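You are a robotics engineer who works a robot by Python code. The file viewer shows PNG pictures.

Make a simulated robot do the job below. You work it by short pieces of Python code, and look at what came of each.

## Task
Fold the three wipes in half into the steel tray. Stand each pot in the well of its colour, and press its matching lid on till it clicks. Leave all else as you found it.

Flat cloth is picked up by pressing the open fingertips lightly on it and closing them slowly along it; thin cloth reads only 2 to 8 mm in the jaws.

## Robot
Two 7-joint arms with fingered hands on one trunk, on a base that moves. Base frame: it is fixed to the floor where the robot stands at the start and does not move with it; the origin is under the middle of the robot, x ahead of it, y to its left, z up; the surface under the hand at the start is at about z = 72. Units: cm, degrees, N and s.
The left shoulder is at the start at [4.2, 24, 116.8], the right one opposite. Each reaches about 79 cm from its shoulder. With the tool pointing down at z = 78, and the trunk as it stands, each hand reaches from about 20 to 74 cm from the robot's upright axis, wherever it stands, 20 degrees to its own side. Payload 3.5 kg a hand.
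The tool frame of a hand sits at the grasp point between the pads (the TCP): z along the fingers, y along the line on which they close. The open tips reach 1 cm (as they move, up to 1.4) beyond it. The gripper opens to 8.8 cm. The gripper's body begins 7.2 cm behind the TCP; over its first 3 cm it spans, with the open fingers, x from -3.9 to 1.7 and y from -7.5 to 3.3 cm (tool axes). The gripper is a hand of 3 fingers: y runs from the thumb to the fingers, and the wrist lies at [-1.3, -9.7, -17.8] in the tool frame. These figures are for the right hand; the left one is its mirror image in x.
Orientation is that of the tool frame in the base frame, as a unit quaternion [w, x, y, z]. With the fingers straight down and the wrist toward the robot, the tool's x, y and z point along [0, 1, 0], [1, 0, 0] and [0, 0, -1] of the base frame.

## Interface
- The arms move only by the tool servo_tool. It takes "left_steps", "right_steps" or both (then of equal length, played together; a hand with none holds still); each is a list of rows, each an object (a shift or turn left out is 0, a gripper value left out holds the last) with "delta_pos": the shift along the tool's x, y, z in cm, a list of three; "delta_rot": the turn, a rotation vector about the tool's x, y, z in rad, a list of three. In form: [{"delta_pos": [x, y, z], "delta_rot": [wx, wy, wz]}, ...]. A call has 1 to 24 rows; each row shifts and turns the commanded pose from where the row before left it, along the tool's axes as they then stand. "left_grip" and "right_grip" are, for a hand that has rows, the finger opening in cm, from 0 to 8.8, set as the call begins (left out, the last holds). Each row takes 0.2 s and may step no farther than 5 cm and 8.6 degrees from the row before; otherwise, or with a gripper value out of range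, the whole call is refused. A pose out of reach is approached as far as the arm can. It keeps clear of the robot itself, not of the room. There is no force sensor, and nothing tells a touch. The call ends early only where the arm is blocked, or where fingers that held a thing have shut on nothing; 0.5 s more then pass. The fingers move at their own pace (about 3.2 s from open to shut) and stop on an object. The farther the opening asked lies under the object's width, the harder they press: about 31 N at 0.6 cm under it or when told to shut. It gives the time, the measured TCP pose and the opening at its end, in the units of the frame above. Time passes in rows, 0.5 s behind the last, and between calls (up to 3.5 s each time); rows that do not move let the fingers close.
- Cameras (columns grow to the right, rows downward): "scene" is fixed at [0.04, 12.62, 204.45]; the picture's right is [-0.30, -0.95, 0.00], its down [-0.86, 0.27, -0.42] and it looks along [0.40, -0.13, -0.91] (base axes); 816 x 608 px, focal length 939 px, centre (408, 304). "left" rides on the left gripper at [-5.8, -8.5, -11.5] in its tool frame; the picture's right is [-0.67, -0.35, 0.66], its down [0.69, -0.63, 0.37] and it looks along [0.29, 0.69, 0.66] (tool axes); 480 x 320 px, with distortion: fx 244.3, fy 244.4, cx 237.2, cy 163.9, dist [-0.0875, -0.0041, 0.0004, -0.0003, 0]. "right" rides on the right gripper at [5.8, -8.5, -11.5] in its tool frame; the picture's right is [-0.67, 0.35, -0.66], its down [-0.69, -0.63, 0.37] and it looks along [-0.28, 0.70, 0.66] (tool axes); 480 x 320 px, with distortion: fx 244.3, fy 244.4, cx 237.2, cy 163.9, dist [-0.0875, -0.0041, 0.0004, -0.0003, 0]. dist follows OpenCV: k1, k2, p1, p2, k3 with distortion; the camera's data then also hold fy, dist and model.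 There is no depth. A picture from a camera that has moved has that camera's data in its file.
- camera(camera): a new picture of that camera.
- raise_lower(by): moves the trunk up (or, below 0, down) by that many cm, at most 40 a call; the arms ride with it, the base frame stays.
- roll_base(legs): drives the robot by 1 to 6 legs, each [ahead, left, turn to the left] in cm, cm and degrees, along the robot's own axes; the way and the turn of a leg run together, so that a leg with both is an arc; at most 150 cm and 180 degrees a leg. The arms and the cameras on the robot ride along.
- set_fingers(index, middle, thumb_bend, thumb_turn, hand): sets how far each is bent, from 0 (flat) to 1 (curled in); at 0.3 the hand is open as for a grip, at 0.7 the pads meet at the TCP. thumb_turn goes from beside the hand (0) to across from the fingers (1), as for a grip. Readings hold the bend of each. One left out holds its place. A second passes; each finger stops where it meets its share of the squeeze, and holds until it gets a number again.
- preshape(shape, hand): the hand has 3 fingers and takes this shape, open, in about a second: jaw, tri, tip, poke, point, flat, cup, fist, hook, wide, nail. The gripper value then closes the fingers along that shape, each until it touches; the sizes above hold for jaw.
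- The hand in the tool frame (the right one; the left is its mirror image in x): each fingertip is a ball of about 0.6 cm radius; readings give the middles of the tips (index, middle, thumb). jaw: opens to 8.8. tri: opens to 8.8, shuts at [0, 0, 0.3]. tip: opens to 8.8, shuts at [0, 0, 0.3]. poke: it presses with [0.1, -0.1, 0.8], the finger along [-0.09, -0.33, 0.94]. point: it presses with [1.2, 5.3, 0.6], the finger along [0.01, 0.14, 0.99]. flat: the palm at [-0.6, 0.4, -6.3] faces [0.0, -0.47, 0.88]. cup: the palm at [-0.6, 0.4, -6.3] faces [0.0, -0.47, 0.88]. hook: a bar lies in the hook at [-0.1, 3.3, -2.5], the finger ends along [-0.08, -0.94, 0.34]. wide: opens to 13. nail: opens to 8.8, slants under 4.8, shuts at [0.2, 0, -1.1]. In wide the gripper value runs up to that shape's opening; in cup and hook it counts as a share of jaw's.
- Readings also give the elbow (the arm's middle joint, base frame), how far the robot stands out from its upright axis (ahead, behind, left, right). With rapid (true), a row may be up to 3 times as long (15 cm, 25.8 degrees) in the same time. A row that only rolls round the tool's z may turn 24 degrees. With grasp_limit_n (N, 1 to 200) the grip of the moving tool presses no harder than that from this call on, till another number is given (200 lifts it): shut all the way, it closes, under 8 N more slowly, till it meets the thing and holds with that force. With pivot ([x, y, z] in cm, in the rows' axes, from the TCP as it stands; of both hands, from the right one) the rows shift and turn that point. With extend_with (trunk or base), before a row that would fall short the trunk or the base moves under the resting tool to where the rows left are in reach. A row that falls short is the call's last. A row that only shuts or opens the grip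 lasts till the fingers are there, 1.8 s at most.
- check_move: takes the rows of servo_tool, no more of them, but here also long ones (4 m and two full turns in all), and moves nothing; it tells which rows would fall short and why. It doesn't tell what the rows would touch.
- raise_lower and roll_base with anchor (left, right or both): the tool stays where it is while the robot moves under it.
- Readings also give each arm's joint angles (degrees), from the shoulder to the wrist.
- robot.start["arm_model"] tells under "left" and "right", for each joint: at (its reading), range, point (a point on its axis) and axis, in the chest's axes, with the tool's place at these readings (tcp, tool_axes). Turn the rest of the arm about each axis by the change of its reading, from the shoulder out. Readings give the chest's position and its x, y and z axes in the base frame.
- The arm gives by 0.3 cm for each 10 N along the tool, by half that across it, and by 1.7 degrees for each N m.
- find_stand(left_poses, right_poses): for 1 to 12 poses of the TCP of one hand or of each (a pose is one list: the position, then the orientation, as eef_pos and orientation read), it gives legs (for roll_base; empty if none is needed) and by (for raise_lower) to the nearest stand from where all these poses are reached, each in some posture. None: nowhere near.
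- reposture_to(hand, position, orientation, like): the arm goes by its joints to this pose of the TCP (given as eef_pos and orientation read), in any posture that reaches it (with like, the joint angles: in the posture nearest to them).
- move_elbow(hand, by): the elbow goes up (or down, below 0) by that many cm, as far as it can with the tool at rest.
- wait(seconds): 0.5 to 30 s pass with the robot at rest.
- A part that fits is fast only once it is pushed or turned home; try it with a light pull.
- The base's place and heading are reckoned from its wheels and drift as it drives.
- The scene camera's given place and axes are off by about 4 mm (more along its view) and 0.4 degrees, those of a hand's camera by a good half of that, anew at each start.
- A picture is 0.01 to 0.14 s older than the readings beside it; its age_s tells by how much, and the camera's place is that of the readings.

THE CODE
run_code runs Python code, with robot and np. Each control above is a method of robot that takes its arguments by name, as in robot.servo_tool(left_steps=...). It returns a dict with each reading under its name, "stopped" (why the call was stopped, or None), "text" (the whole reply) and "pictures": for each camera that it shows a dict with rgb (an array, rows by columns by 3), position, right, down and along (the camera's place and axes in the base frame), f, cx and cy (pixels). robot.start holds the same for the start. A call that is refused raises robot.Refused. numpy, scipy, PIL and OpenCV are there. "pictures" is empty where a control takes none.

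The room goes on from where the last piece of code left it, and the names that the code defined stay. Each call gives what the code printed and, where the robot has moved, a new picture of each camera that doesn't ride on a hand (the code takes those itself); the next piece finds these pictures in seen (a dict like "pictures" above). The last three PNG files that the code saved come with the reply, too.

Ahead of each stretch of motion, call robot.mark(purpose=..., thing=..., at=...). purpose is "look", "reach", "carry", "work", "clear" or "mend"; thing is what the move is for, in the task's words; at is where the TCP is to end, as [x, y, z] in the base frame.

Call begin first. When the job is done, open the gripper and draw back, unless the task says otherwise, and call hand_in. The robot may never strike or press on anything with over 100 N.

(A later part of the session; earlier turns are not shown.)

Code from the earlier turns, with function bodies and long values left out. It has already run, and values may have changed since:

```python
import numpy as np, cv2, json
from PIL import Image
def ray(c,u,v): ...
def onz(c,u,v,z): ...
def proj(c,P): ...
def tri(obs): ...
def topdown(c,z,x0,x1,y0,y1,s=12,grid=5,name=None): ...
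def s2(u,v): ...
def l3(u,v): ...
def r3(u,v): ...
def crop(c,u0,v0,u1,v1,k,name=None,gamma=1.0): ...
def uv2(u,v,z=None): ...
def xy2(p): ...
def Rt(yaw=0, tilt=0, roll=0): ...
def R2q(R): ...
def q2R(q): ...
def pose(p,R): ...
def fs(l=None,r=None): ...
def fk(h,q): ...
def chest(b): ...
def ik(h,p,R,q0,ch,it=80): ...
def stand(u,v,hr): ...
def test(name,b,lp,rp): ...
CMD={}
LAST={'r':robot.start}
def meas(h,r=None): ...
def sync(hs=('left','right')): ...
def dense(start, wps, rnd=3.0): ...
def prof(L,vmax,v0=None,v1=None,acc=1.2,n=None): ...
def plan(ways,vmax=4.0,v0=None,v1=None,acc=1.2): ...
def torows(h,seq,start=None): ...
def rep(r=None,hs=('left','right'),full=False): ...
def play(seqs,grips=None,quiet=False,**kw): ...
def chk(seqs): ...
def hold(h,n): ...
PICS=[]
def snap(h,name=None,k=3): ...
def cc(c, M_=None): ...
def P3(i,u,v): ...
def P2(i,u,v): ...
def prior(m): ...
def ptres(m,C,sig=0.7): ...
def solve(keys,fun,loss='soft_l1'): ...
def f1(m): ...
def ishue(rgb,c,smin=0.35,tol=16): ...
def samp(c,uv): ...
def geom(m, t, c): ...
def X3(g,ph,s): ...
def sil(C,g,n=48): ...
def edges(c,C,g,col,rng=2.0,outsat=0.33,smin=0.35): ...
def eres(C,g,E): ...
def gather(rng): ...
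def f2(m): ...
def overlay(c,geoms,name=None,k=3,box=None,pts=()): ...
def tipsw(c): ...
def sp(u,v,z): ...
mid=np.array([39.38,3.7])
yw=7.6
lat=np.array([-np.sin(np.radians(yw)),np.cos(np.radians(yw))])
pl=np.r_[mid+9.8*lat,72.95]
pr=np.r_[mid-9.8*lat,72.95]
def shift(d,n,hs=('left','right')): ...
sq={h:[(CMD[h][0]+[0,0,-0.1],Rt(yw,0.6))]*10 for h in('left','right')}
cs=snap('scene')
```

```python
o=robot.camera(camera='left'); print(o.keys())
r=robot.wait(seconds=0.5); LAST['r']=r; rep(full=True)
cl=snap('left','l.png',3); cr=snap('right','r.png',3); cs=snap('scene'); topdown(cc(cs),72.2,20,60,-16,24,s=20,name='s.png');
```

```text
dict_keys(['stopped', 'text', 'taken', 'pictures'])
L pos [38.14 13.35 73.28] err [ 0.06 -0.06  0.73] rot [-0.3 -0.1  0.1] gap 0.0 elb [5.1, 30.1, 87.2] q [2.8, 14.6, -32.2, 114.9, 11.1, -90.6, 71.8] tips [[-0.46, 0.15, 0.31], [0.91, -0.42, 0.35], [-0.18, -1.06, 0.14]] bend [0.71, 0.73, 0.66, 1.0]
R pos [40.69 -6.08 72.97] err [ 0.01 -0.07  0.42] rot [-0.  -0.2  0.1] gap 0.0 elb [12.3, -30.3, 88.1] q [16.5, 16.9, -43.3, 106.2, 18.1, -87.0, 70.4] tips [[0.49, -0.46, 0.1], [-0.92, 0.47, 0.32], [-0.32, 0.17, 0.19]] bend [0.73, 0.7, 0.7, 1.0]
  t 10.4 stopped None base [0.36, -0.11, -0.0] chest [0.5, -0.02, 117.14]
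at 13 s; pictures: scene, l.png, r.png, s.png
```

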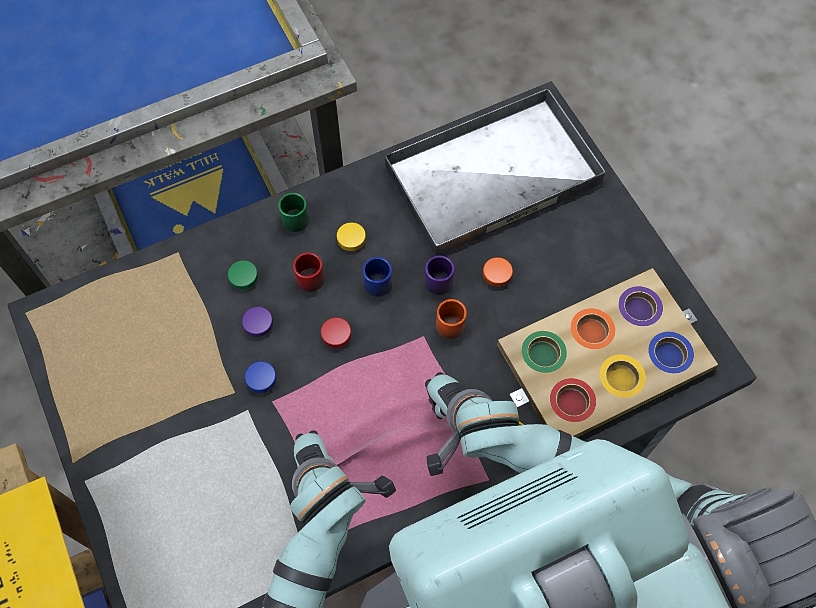

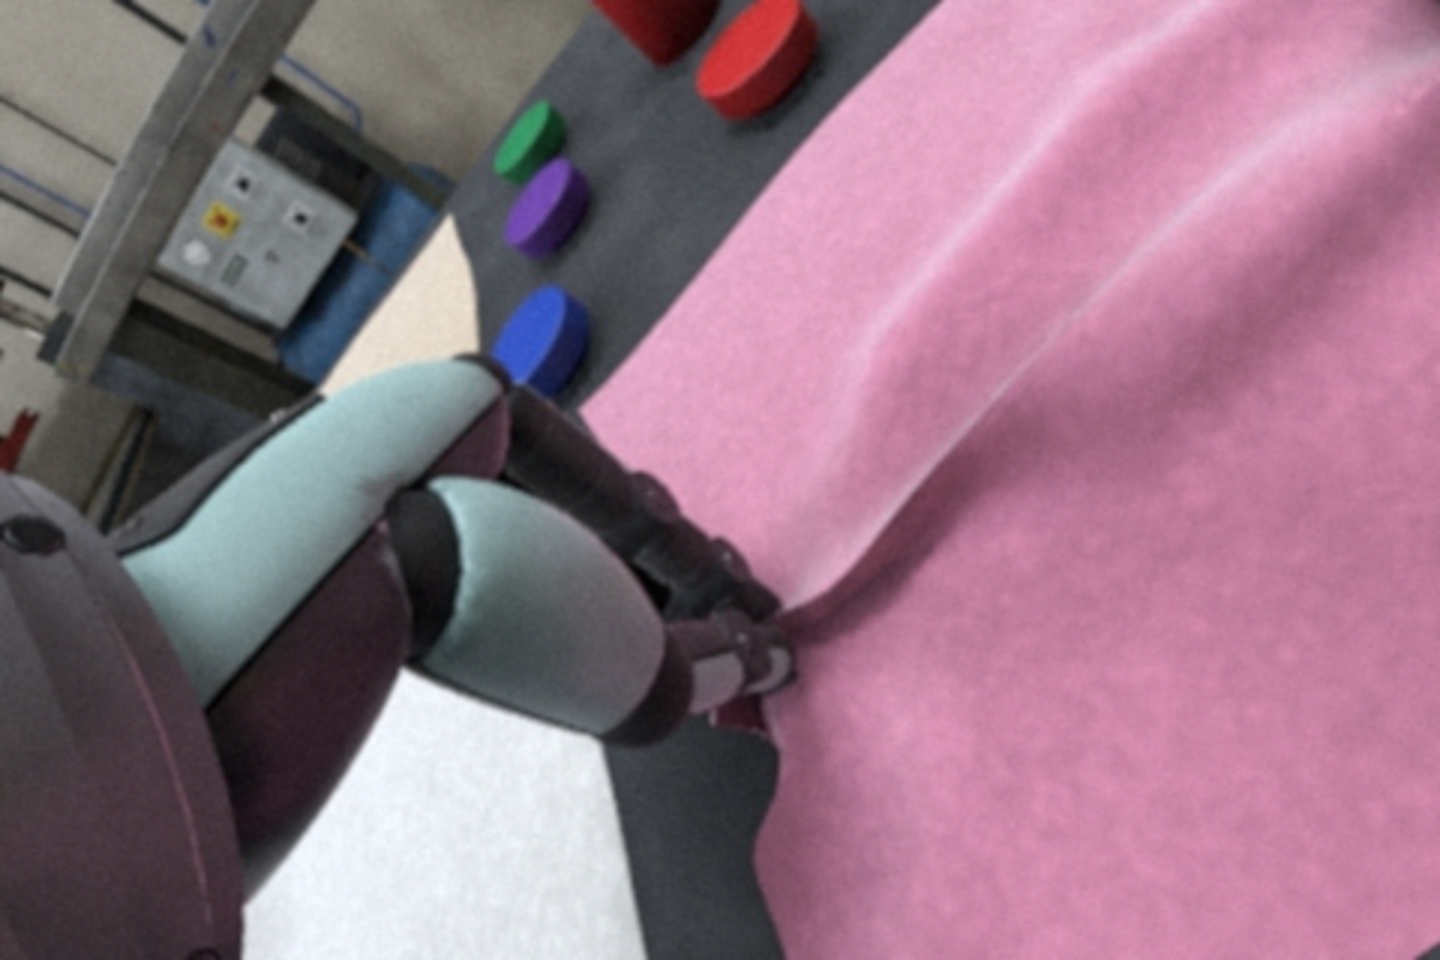

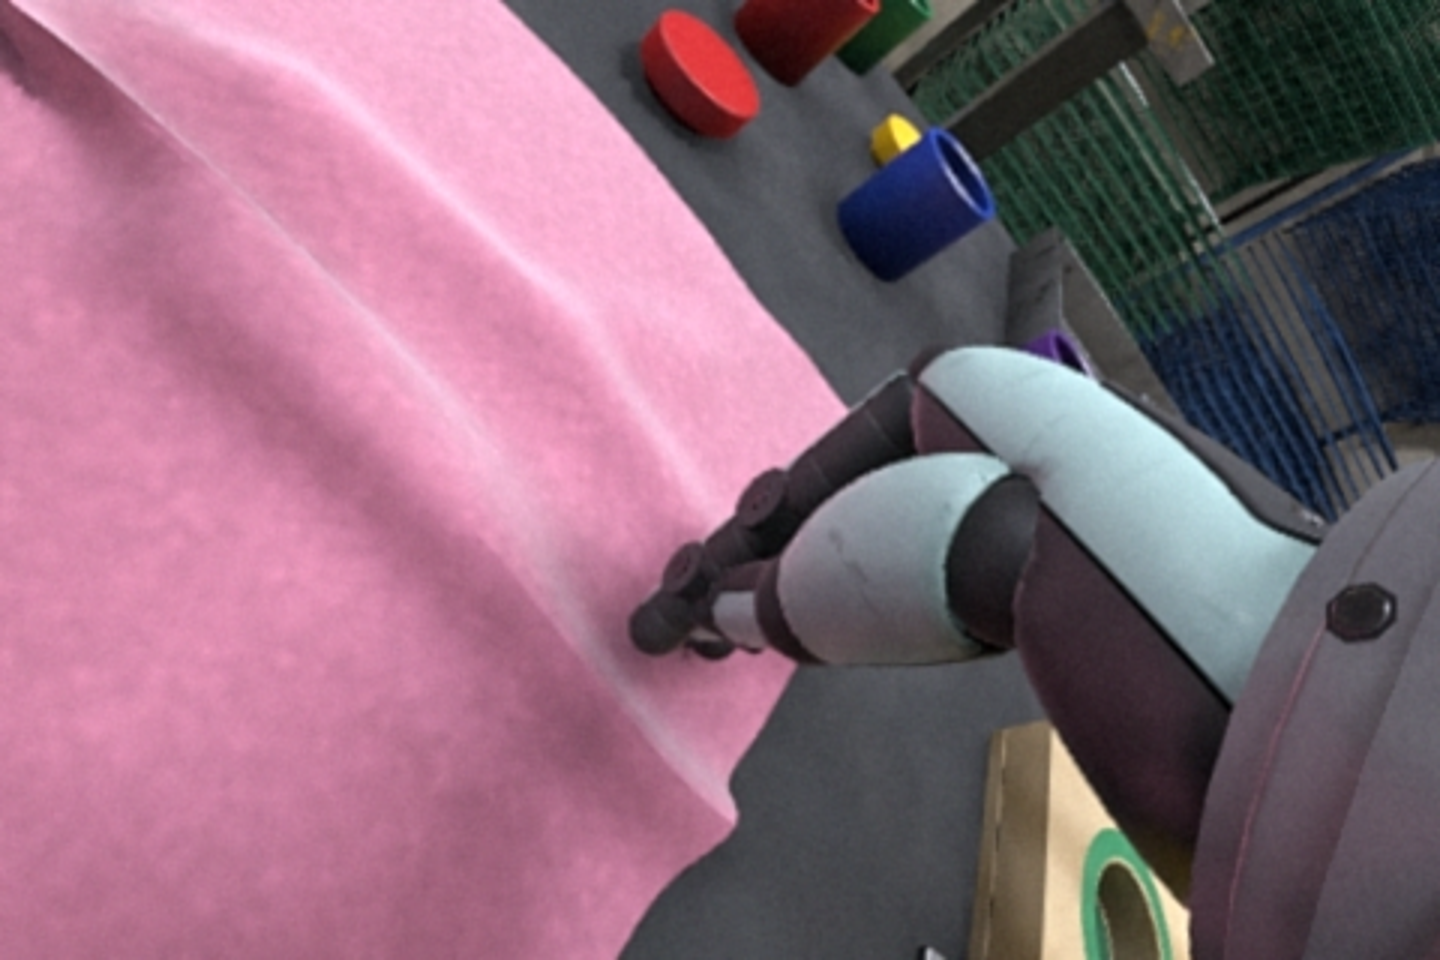

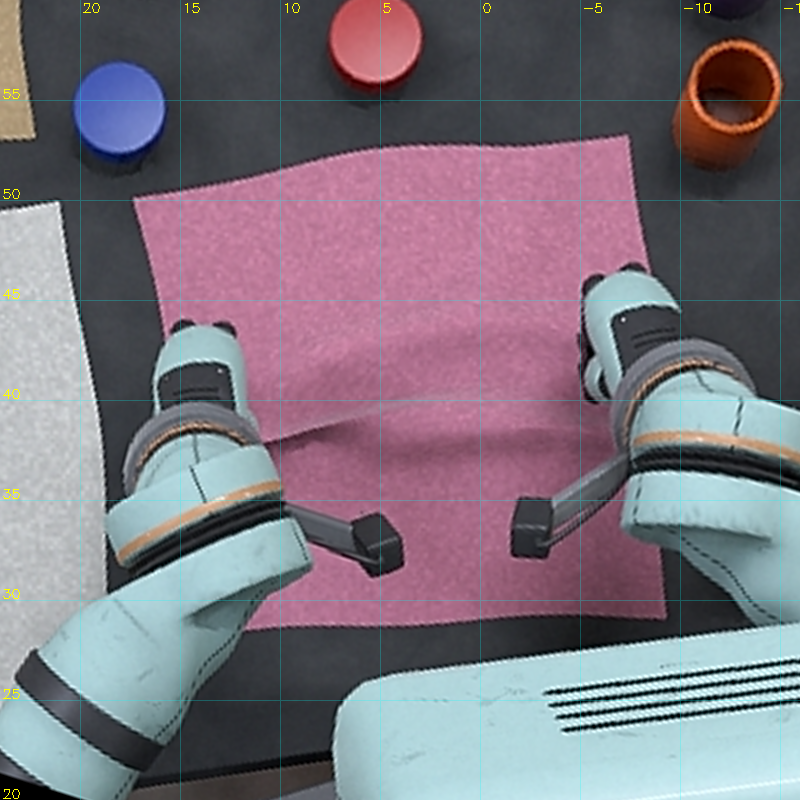

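```python
print([(c['id'],c['cam']) for c in PICS])
def enh(c,box,k=6,g=0.8):
    im=crop(c,*box,k,None,g); return im
a=np.hstack([enh(PICS[i],(190,140,310,280),5) for i in (6,8,11)])
b=np.hstack([enh(PICS[i],(170,140,290,280),5) for i in (7,9,12)])
Image.fromarray(np.vstack([a,b])).save('a.png')
```

```text
[(0, 'scene'), (1, 'left'), (2, 'right'), (3, 'left'), (4, 'right'), (5, 'scene'), (6, 'left'), (7, 'right'), (8, 'left'), (9, 'right'), (10, 'scene'), (11, 'left'), (12, 'right'), (13, 'scene')]
at 13 s; pictures: a.png
```

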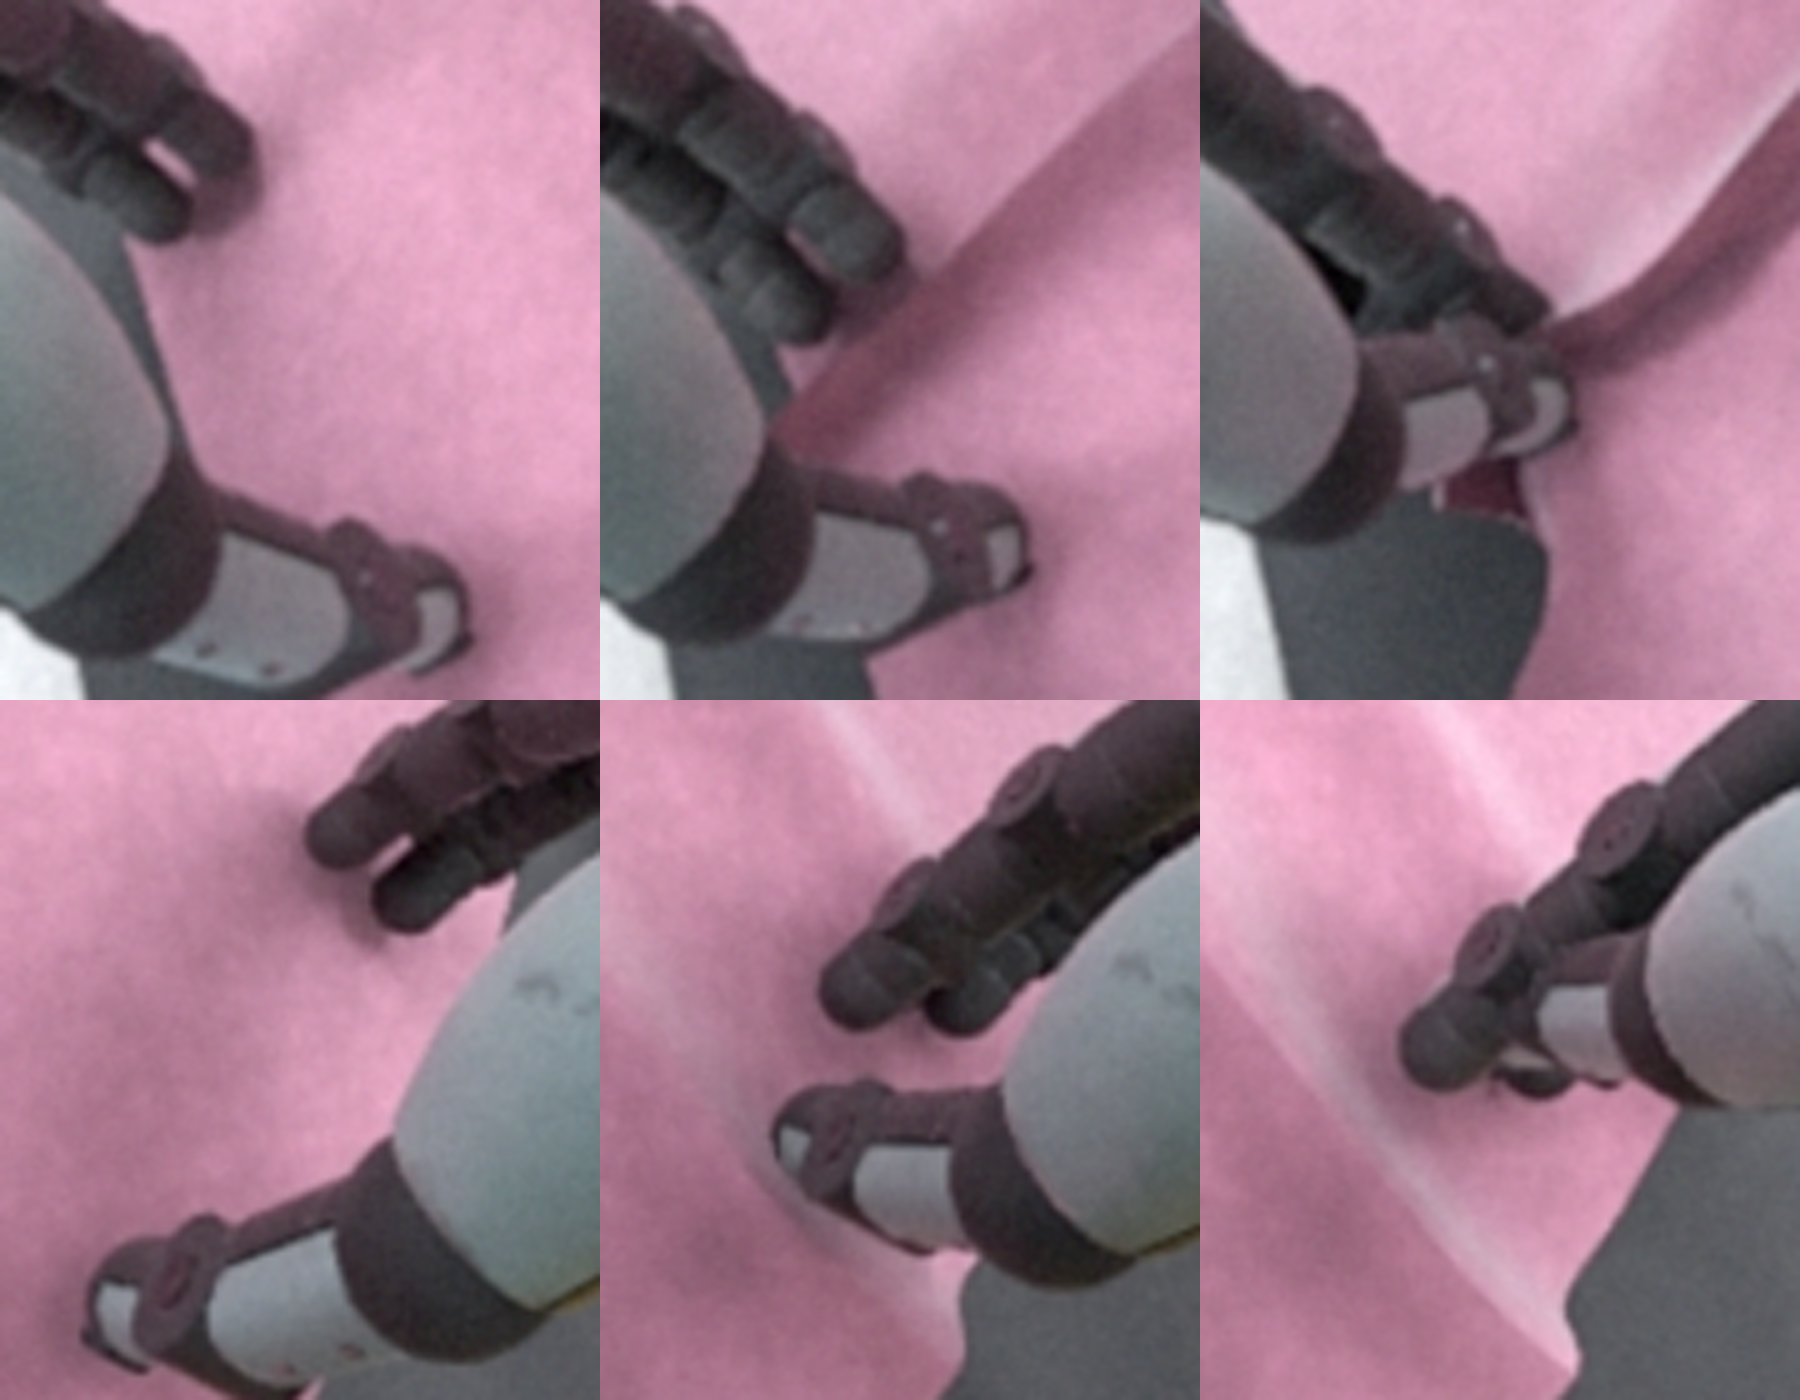

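```python
robot.mark(purpose='mend',thing='pink wipe',at=[float(CMD['left'][0][0]),float(CMD['left'][0][1]),72.9])
sq={h:[(CMD[h][0]+[0,0,0.08],Rt(yw,0.3))]*17 for h in('left','right')}
r=play(sq,{'left':8.8,'right':8.8},quiet=True); rep(full=True)
cl=snap('left','l.png',2); cr=snap('right','r.png',2); cs=snap('scene'); topdown(cc(cs),72.2,20,60,-16,24,s=20,name='s.png');
```

```text
L pos [38.11 13.37 72.94] err [ 0.03 -0.04  0.31] rot [-0.1 -0.6 -0.1] gap 7.96 elb [5.0, 30.2, 87.2] q [2.7, 14.9, -32.7, 114.5, 10.4, -89.9, 71.9] tips [[-0.46, 4.89, 0.19], [0.87, 4.99, 0.32], [0.01, -5.0, 0.17]] bend [0.32, 0.3, 0.35, 0.97]
R pos [40.73 -6.   72.91] err [0.05 0.01 0.28] rot [ 0.  -0.5  0.3] gap 8.24 elb [12.3, -30.3, 88.1] q [16.4, 16.9, -43.4, 106.2, 18.1, -86.8, 70.3] tips [[0.52, 4.95, 0.17], [-1.01, 4.98, 0.32], [0.04, -5.0, 0.15]] bend [0.3, 0.3, 0.34, 0.97]
  t 17.3 stopped None base [0.36, -0.11, -0.0] chest [0.63, 0.02, 117.14]
at 20 s; pictures: scene, l.png, r.png, s.png
```

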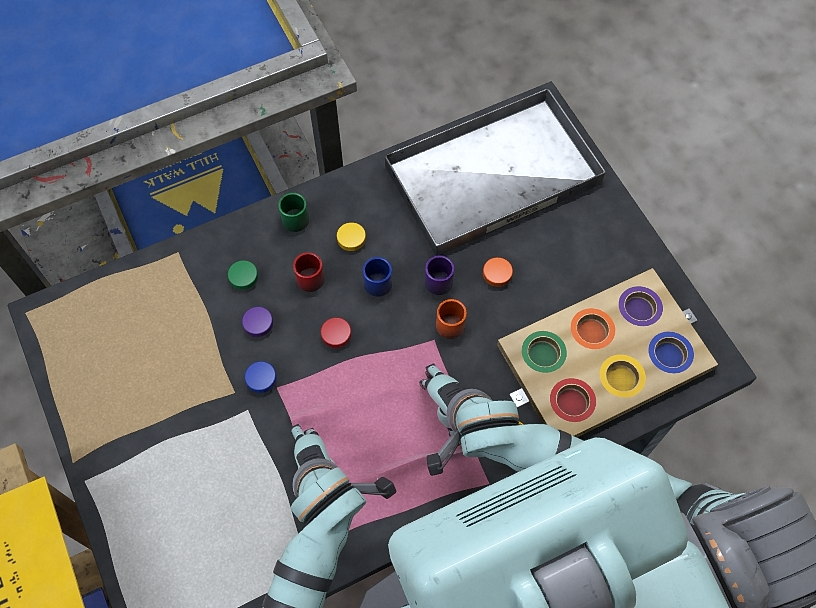

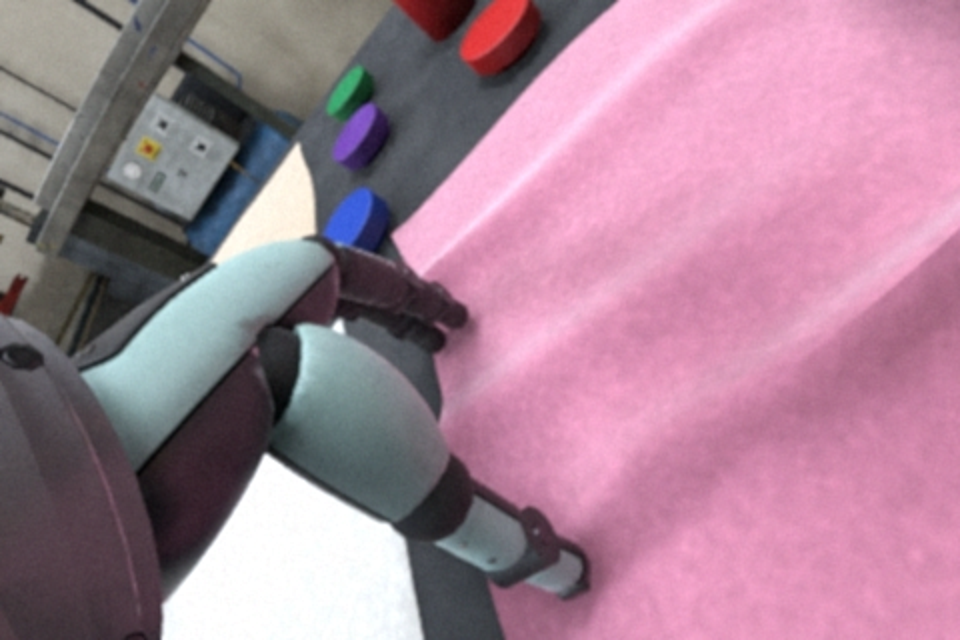

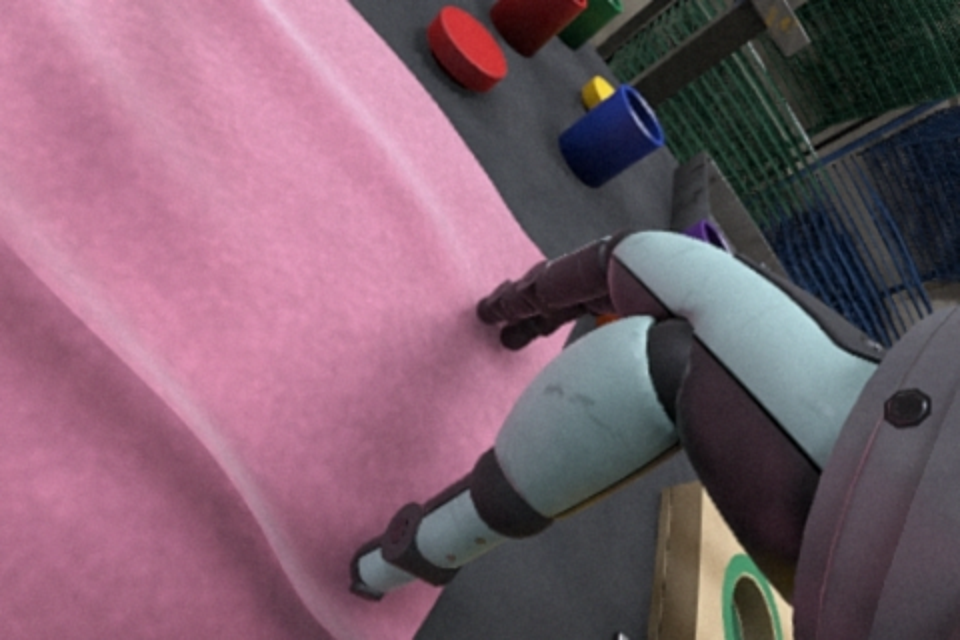

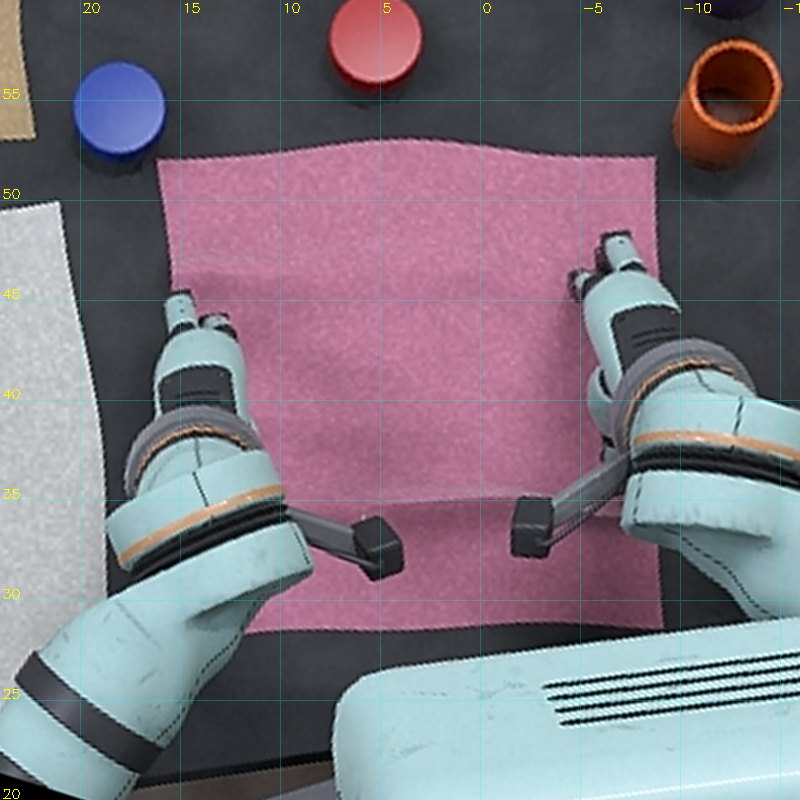

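```python
pl=np.array([32.4,13.3,75.3]); pr=np.array([32.4,-6.2,75.3])
robot.mark(purpose='mend',thing='pink wipe',at=[32.4,13.3,72.9])
sq=plan({'left':[(CMD['left'][0]+[0,0,3.2],Rt(yw),1.5),(pl+[0.8,0,0.6],Rt(0),1.0),(pl,Rt(0))],'right':[(CMD['right'][0]+[0,0,3.2],Rt(yw),1.5),(pr+[0.8,0,0.6],Rt(0),1.0),(pr,Rt(0))]},vmax=2.2,v0=0.8)
chk(sq)
r=play(sq,quiet=True); rep(full=True)
cl=snap('left','l.png',2); cr=snap('right','r.png',2); cs=snap('scene'); topdown(cc(cs),72.2,20,60,-16,24,s=20,name='s.png');
```

```text
check: every row is in reach
left fingertips at the last pose, as now bent (base frame): [[37.2, 12.8, 75.2], [37.3, 14.2, 75.1], [27.3, 13.3, 75.3]]
right fingertips at the last pose, as now bent (base frame): [[37.2, -5.7, 75.2], [37.3, -7.1, 75.1], [27.3, -6.2, 75.3]]
L pos [32.36 13.29 75.44] err [-0.04 -0.01  0.14] rot [ 0.2 -0.1  0.3] gap 7.92 elb [1.0, 32.6, 88.0] q [-4.4, 19.7, -36.1, 127.3, 13.3, -93.2, 68.3] tips [[-0.46, 4.89, 0.19], [0.87, 4.99, 0.32], [0.01, -5.0, 0.17]] bend [0.32, 0.3, 0.35, 0.97]
R pos [32.24 -6.24 75.47] err [-0.16 -0.04  0.17] rot [0.3 0.  0.2] gap 8.24 elb [4.61, -29.2, 87.0] q [2.9, 14.0, -46.8, 121.5, 10.3, -100.9, 79.1] tips [[0.52, 4.95, 0.17], [-0.91, 5.01, 0.34], [0.04, -5.0, 0.15]] bend [0.3, 0.3, 0.34, 0.97]
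  t 22.5 stopped None base [0.36, -0.11, -0.0] chest [0.56, 0.02, 117.16]
at 25 s; pictures: scene, l.png, r.png, s.png
```

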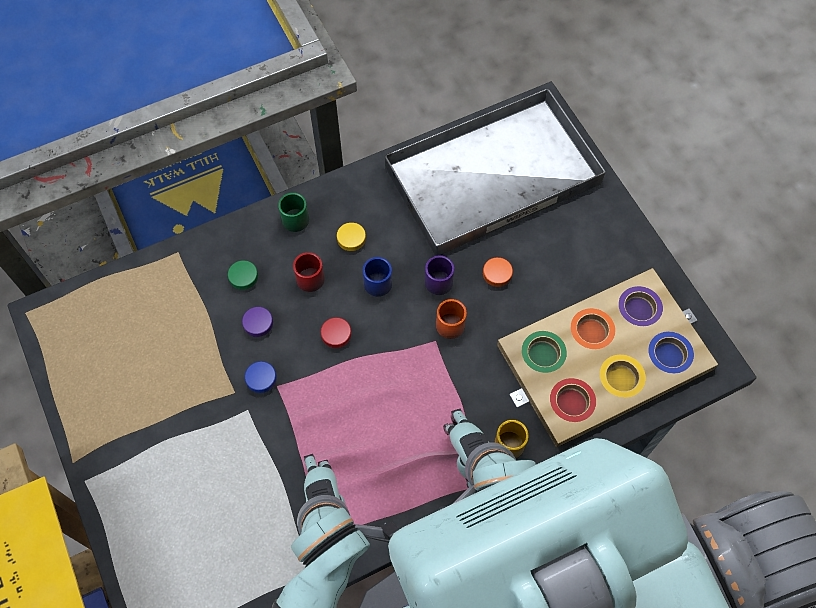

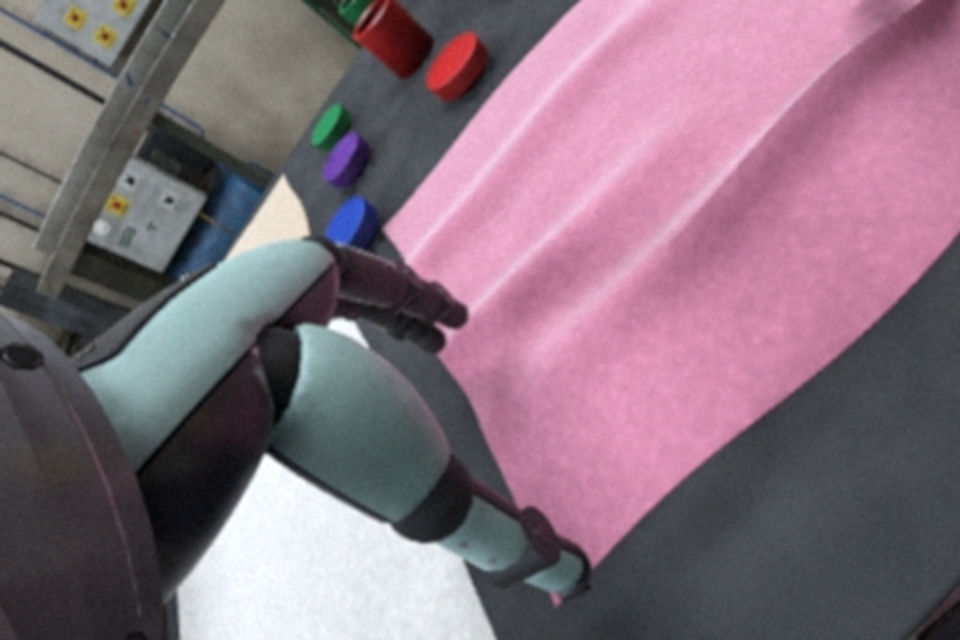

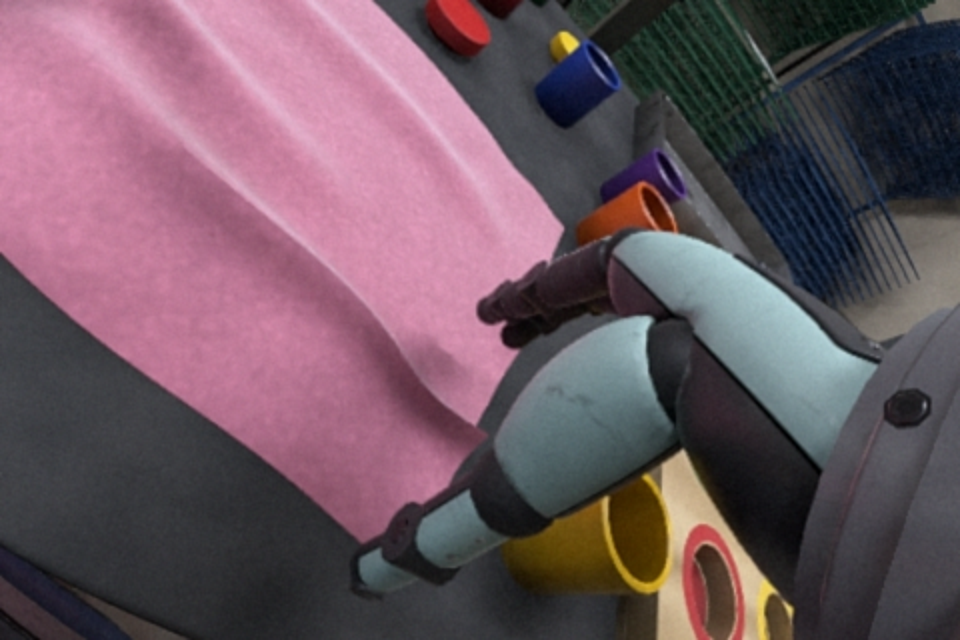

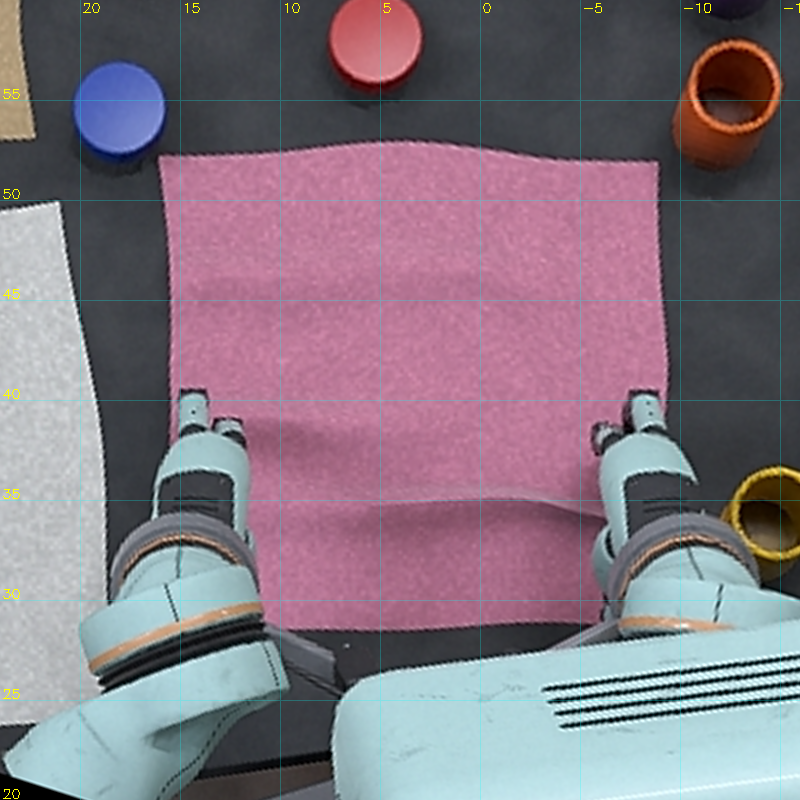

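```python
ims=[topdown(cc(c),72.15,22,44,-14,20,s=23,grid=2) for c in (cl,cr)]
Image.fromarray(np.hstack(ims)).save('a.png')
```

```text
at 25 s; pictures: a.png
```

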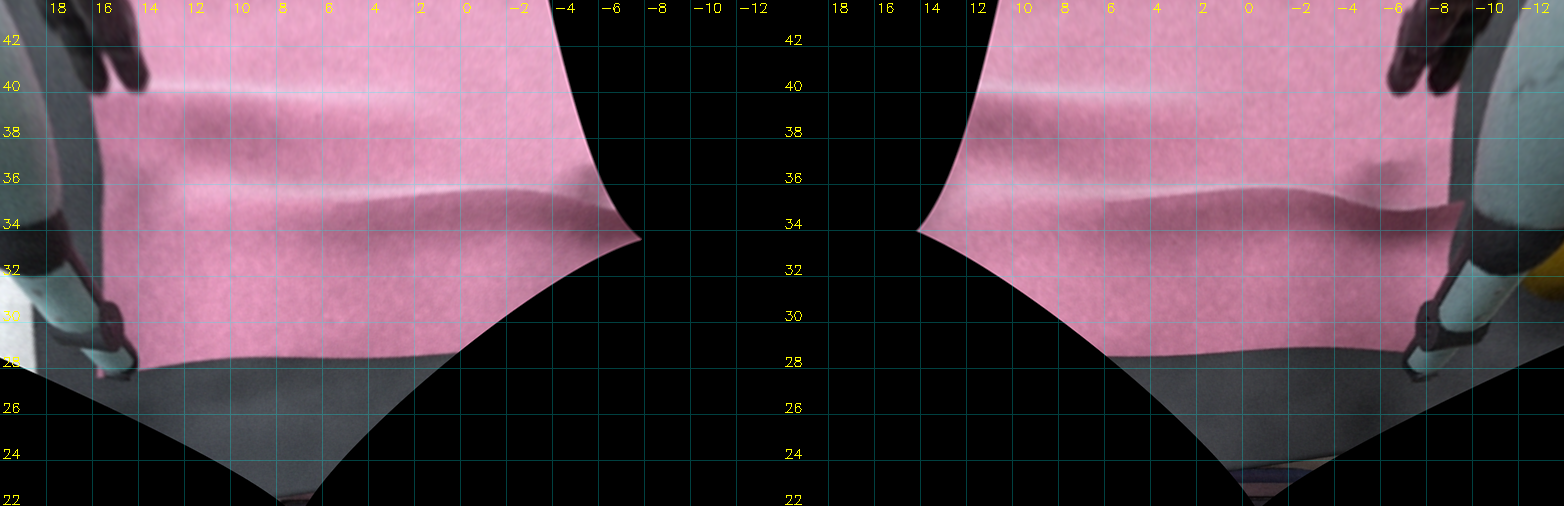

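```python
pl=np.array([31.2,12.6,72.55]); pr=np.array([31.3,-6.0,72.55])
robot.mark(purpose='reach',thing='pink wipe',at=[31.2,12.6,72.9])
sq=plan({'left':[(pl+[0,0,1.3],Rt(0,1.3),0.8),(pl,Rt(0,1.3))],'right':[(pr+[0,0,1.3],Rt(0,1.3),0.8),(pr,Rt(0,1.3))]},vmax=1.2,v0=0.8,v1=0.25,acc=0.5)
r=play(sq,quiet=True); rep(full=True)
robot.mark(purpose='work',thing='pink wipe',at=[33.4,12.6,72.9])
r=play(shift([1.2,0,0],10),{'left':3.6,'right':3.6},quiet=True); rep(full=True)
cl=snap('left','l.png',2); cr=snap('right','r.png',2); cs=snap('scene'); topdown(cc(cs),72.2,20,60,-16,24,s=20,name='s.png');
```

```text
L pos [31.1  12.61 72.84] err [-0.1   0.01  0.29] rot [ 0.3 -0.3  0. ] gap 7.88 elb [-0.2, 33.2, 88.4] q [-6.2, 21.1, -39.9, 123.5, 5.7, -85.6, 70.1] tips [[-0.46, 4.89, 0.19], [0.87, 4.99, 0.32], [0.01, -5.0, 0.17]] bend [0.32, 0.3, 0.35, 0.97]
R pos [31.18 -5.98 72.82] err [-0.12  0.02  0.27] rot [ 0.2 -0.1  0.2] gap 8.23 elb [4.2, -30.4, 87.3] q [2.4, 16.6, -50.8, 117.8, 4.8, -94.5, 82.6] tips [[0.52, 4.95, 0.17], [-0.91, 5.01, 0.34], [0.04, -5.0, 0.15]] bend [0.3, 0.3, 0.34, 0.97]
  t 26.8 stopped None base [0.36, -0.11, -0.0] chest [0.45, 0.02, 117.17]
L pos [32.27 12.61 72.75] err [-0.13  0.01  0.2 ] rot [0.3 0.2 0. ] gap 2.39 elb [1.1, 33.1, 88.1] q [-4.1, 21.0, -39.3, 122.2, 7.9, -86.4, 70.2] tips [[-0.36, 0.77, -0.11], [0.85, 1.11, -0.17], [-0.16, -0.38, -0.31]] bend [0.71, 0.69, 0.87, 1.0]
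R pos [32.43 -6.02 72.88] err [-0.07 -0.02  0.33] rot [0.2 0.1 0.2] gap 1.51 elb [5.1, -30.2, 87.2] q [3.9, 16.0, -49.4, 116.7, 6.4, -94.4, 81.6] tips [[0.39, 0.54, 0.18], [-0.97, 1.28, 0.12], [0.15, -0.64, -0.06]] bend [0.71, 0.66, 0.64, 1.0]
  t 29.5 stopped None base [0.36, -0.11, -0.0] chest [0.5, 0.01, 117.12]
at 30 s; pictures: scene, l.png, r.png, s.png
```

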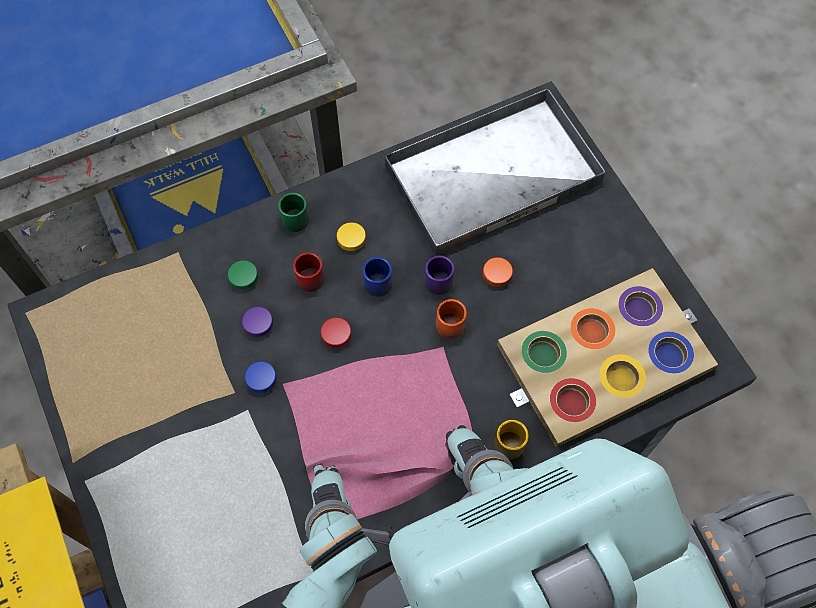

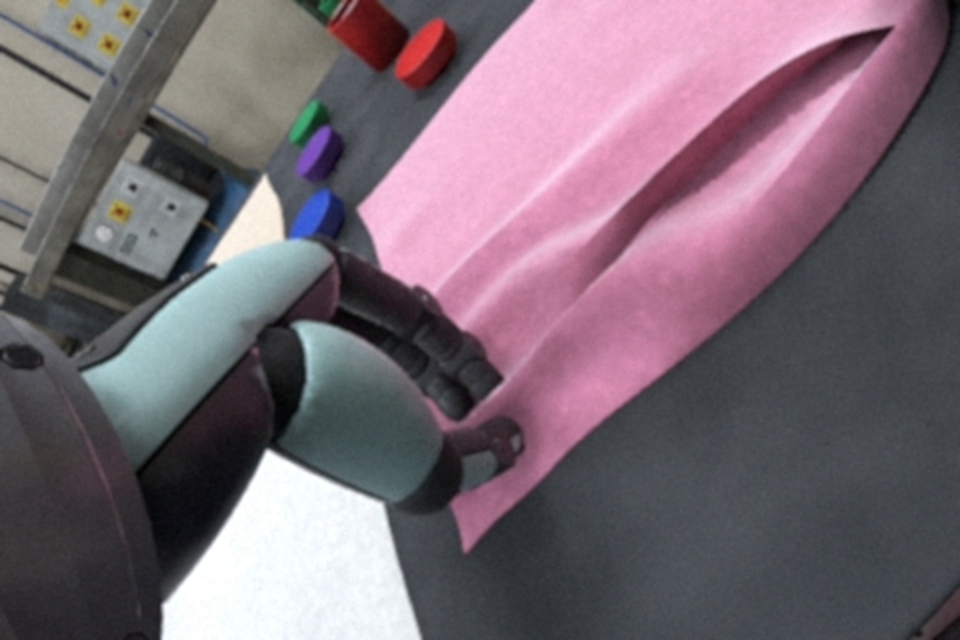

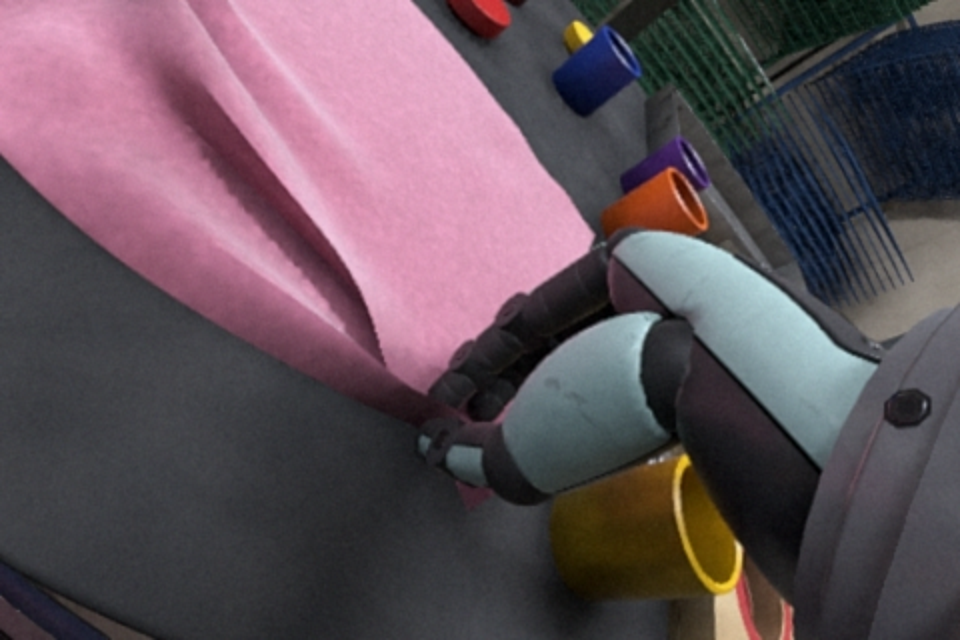

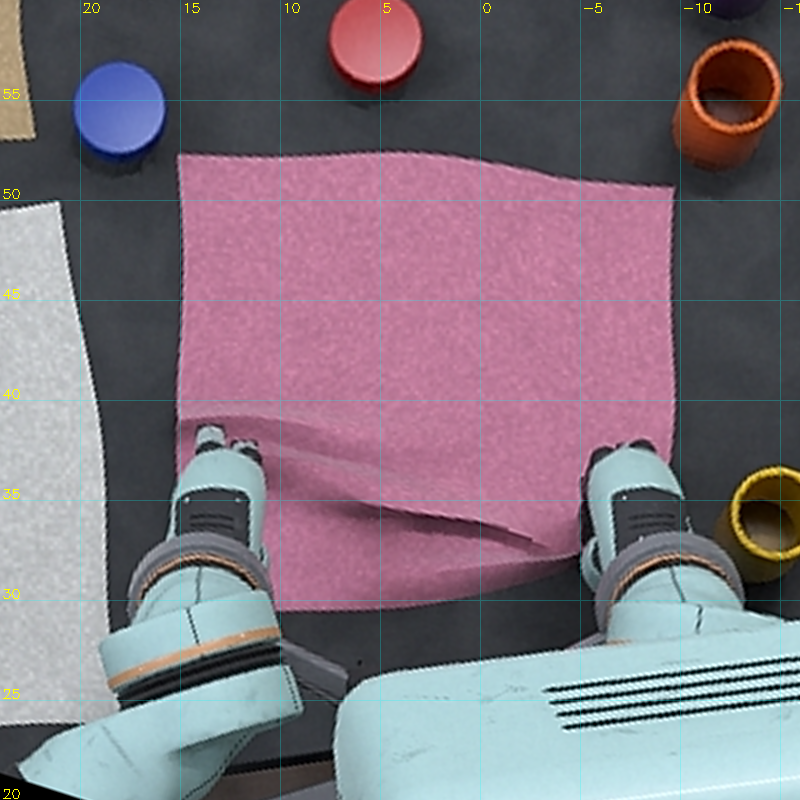

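```python
r=play(shift([0.2,0,0],9),{'left':0.0,'right':0.0},quiet=True); rep(full=True)
cl=snap('left','l.png',3); cr=snap('right','r.png',3)
```

```text
L pos [32.35 12.59 73.08] err [-0.25 -0.01  0.53] rot [ 0.2  0.3 -0.2] gap 3.67 elb [1.2, 33.0, 88.1] q [-3.8, 20.7, -38.9, 122.5, 8.8, -87.2, 69.8] tips [[-0.47, 2.39, 0.31], [0.95, 2.42, 0.38], [0.0, -2.64, 0.28]] bend [0.53, 0.54, 0.53, 1.0]
R pos [32.5  -5.98 73.05] err [-0.2   0.02  0.5 ] rot [ 0.1 -0.1  0.2] gap 0.0 elb [5.2, -30.0, 87.1] q [4.0, 15.6, -49.2, 116.6, 6.3, -94.8, 81.5] tips [[0.52, 0.12, 0.34], [-0.84, 0.47, 0.19], [0.12, -0.81, 0.25]] bend [0.7, 0.71, 0.68, 1.0]
  t 37.4 stopped None base [0.36, -0.11, -0.0] chest [0.36, 0.0, 117.13]
at 37 s; pictures: scene, l.png, r.png
```

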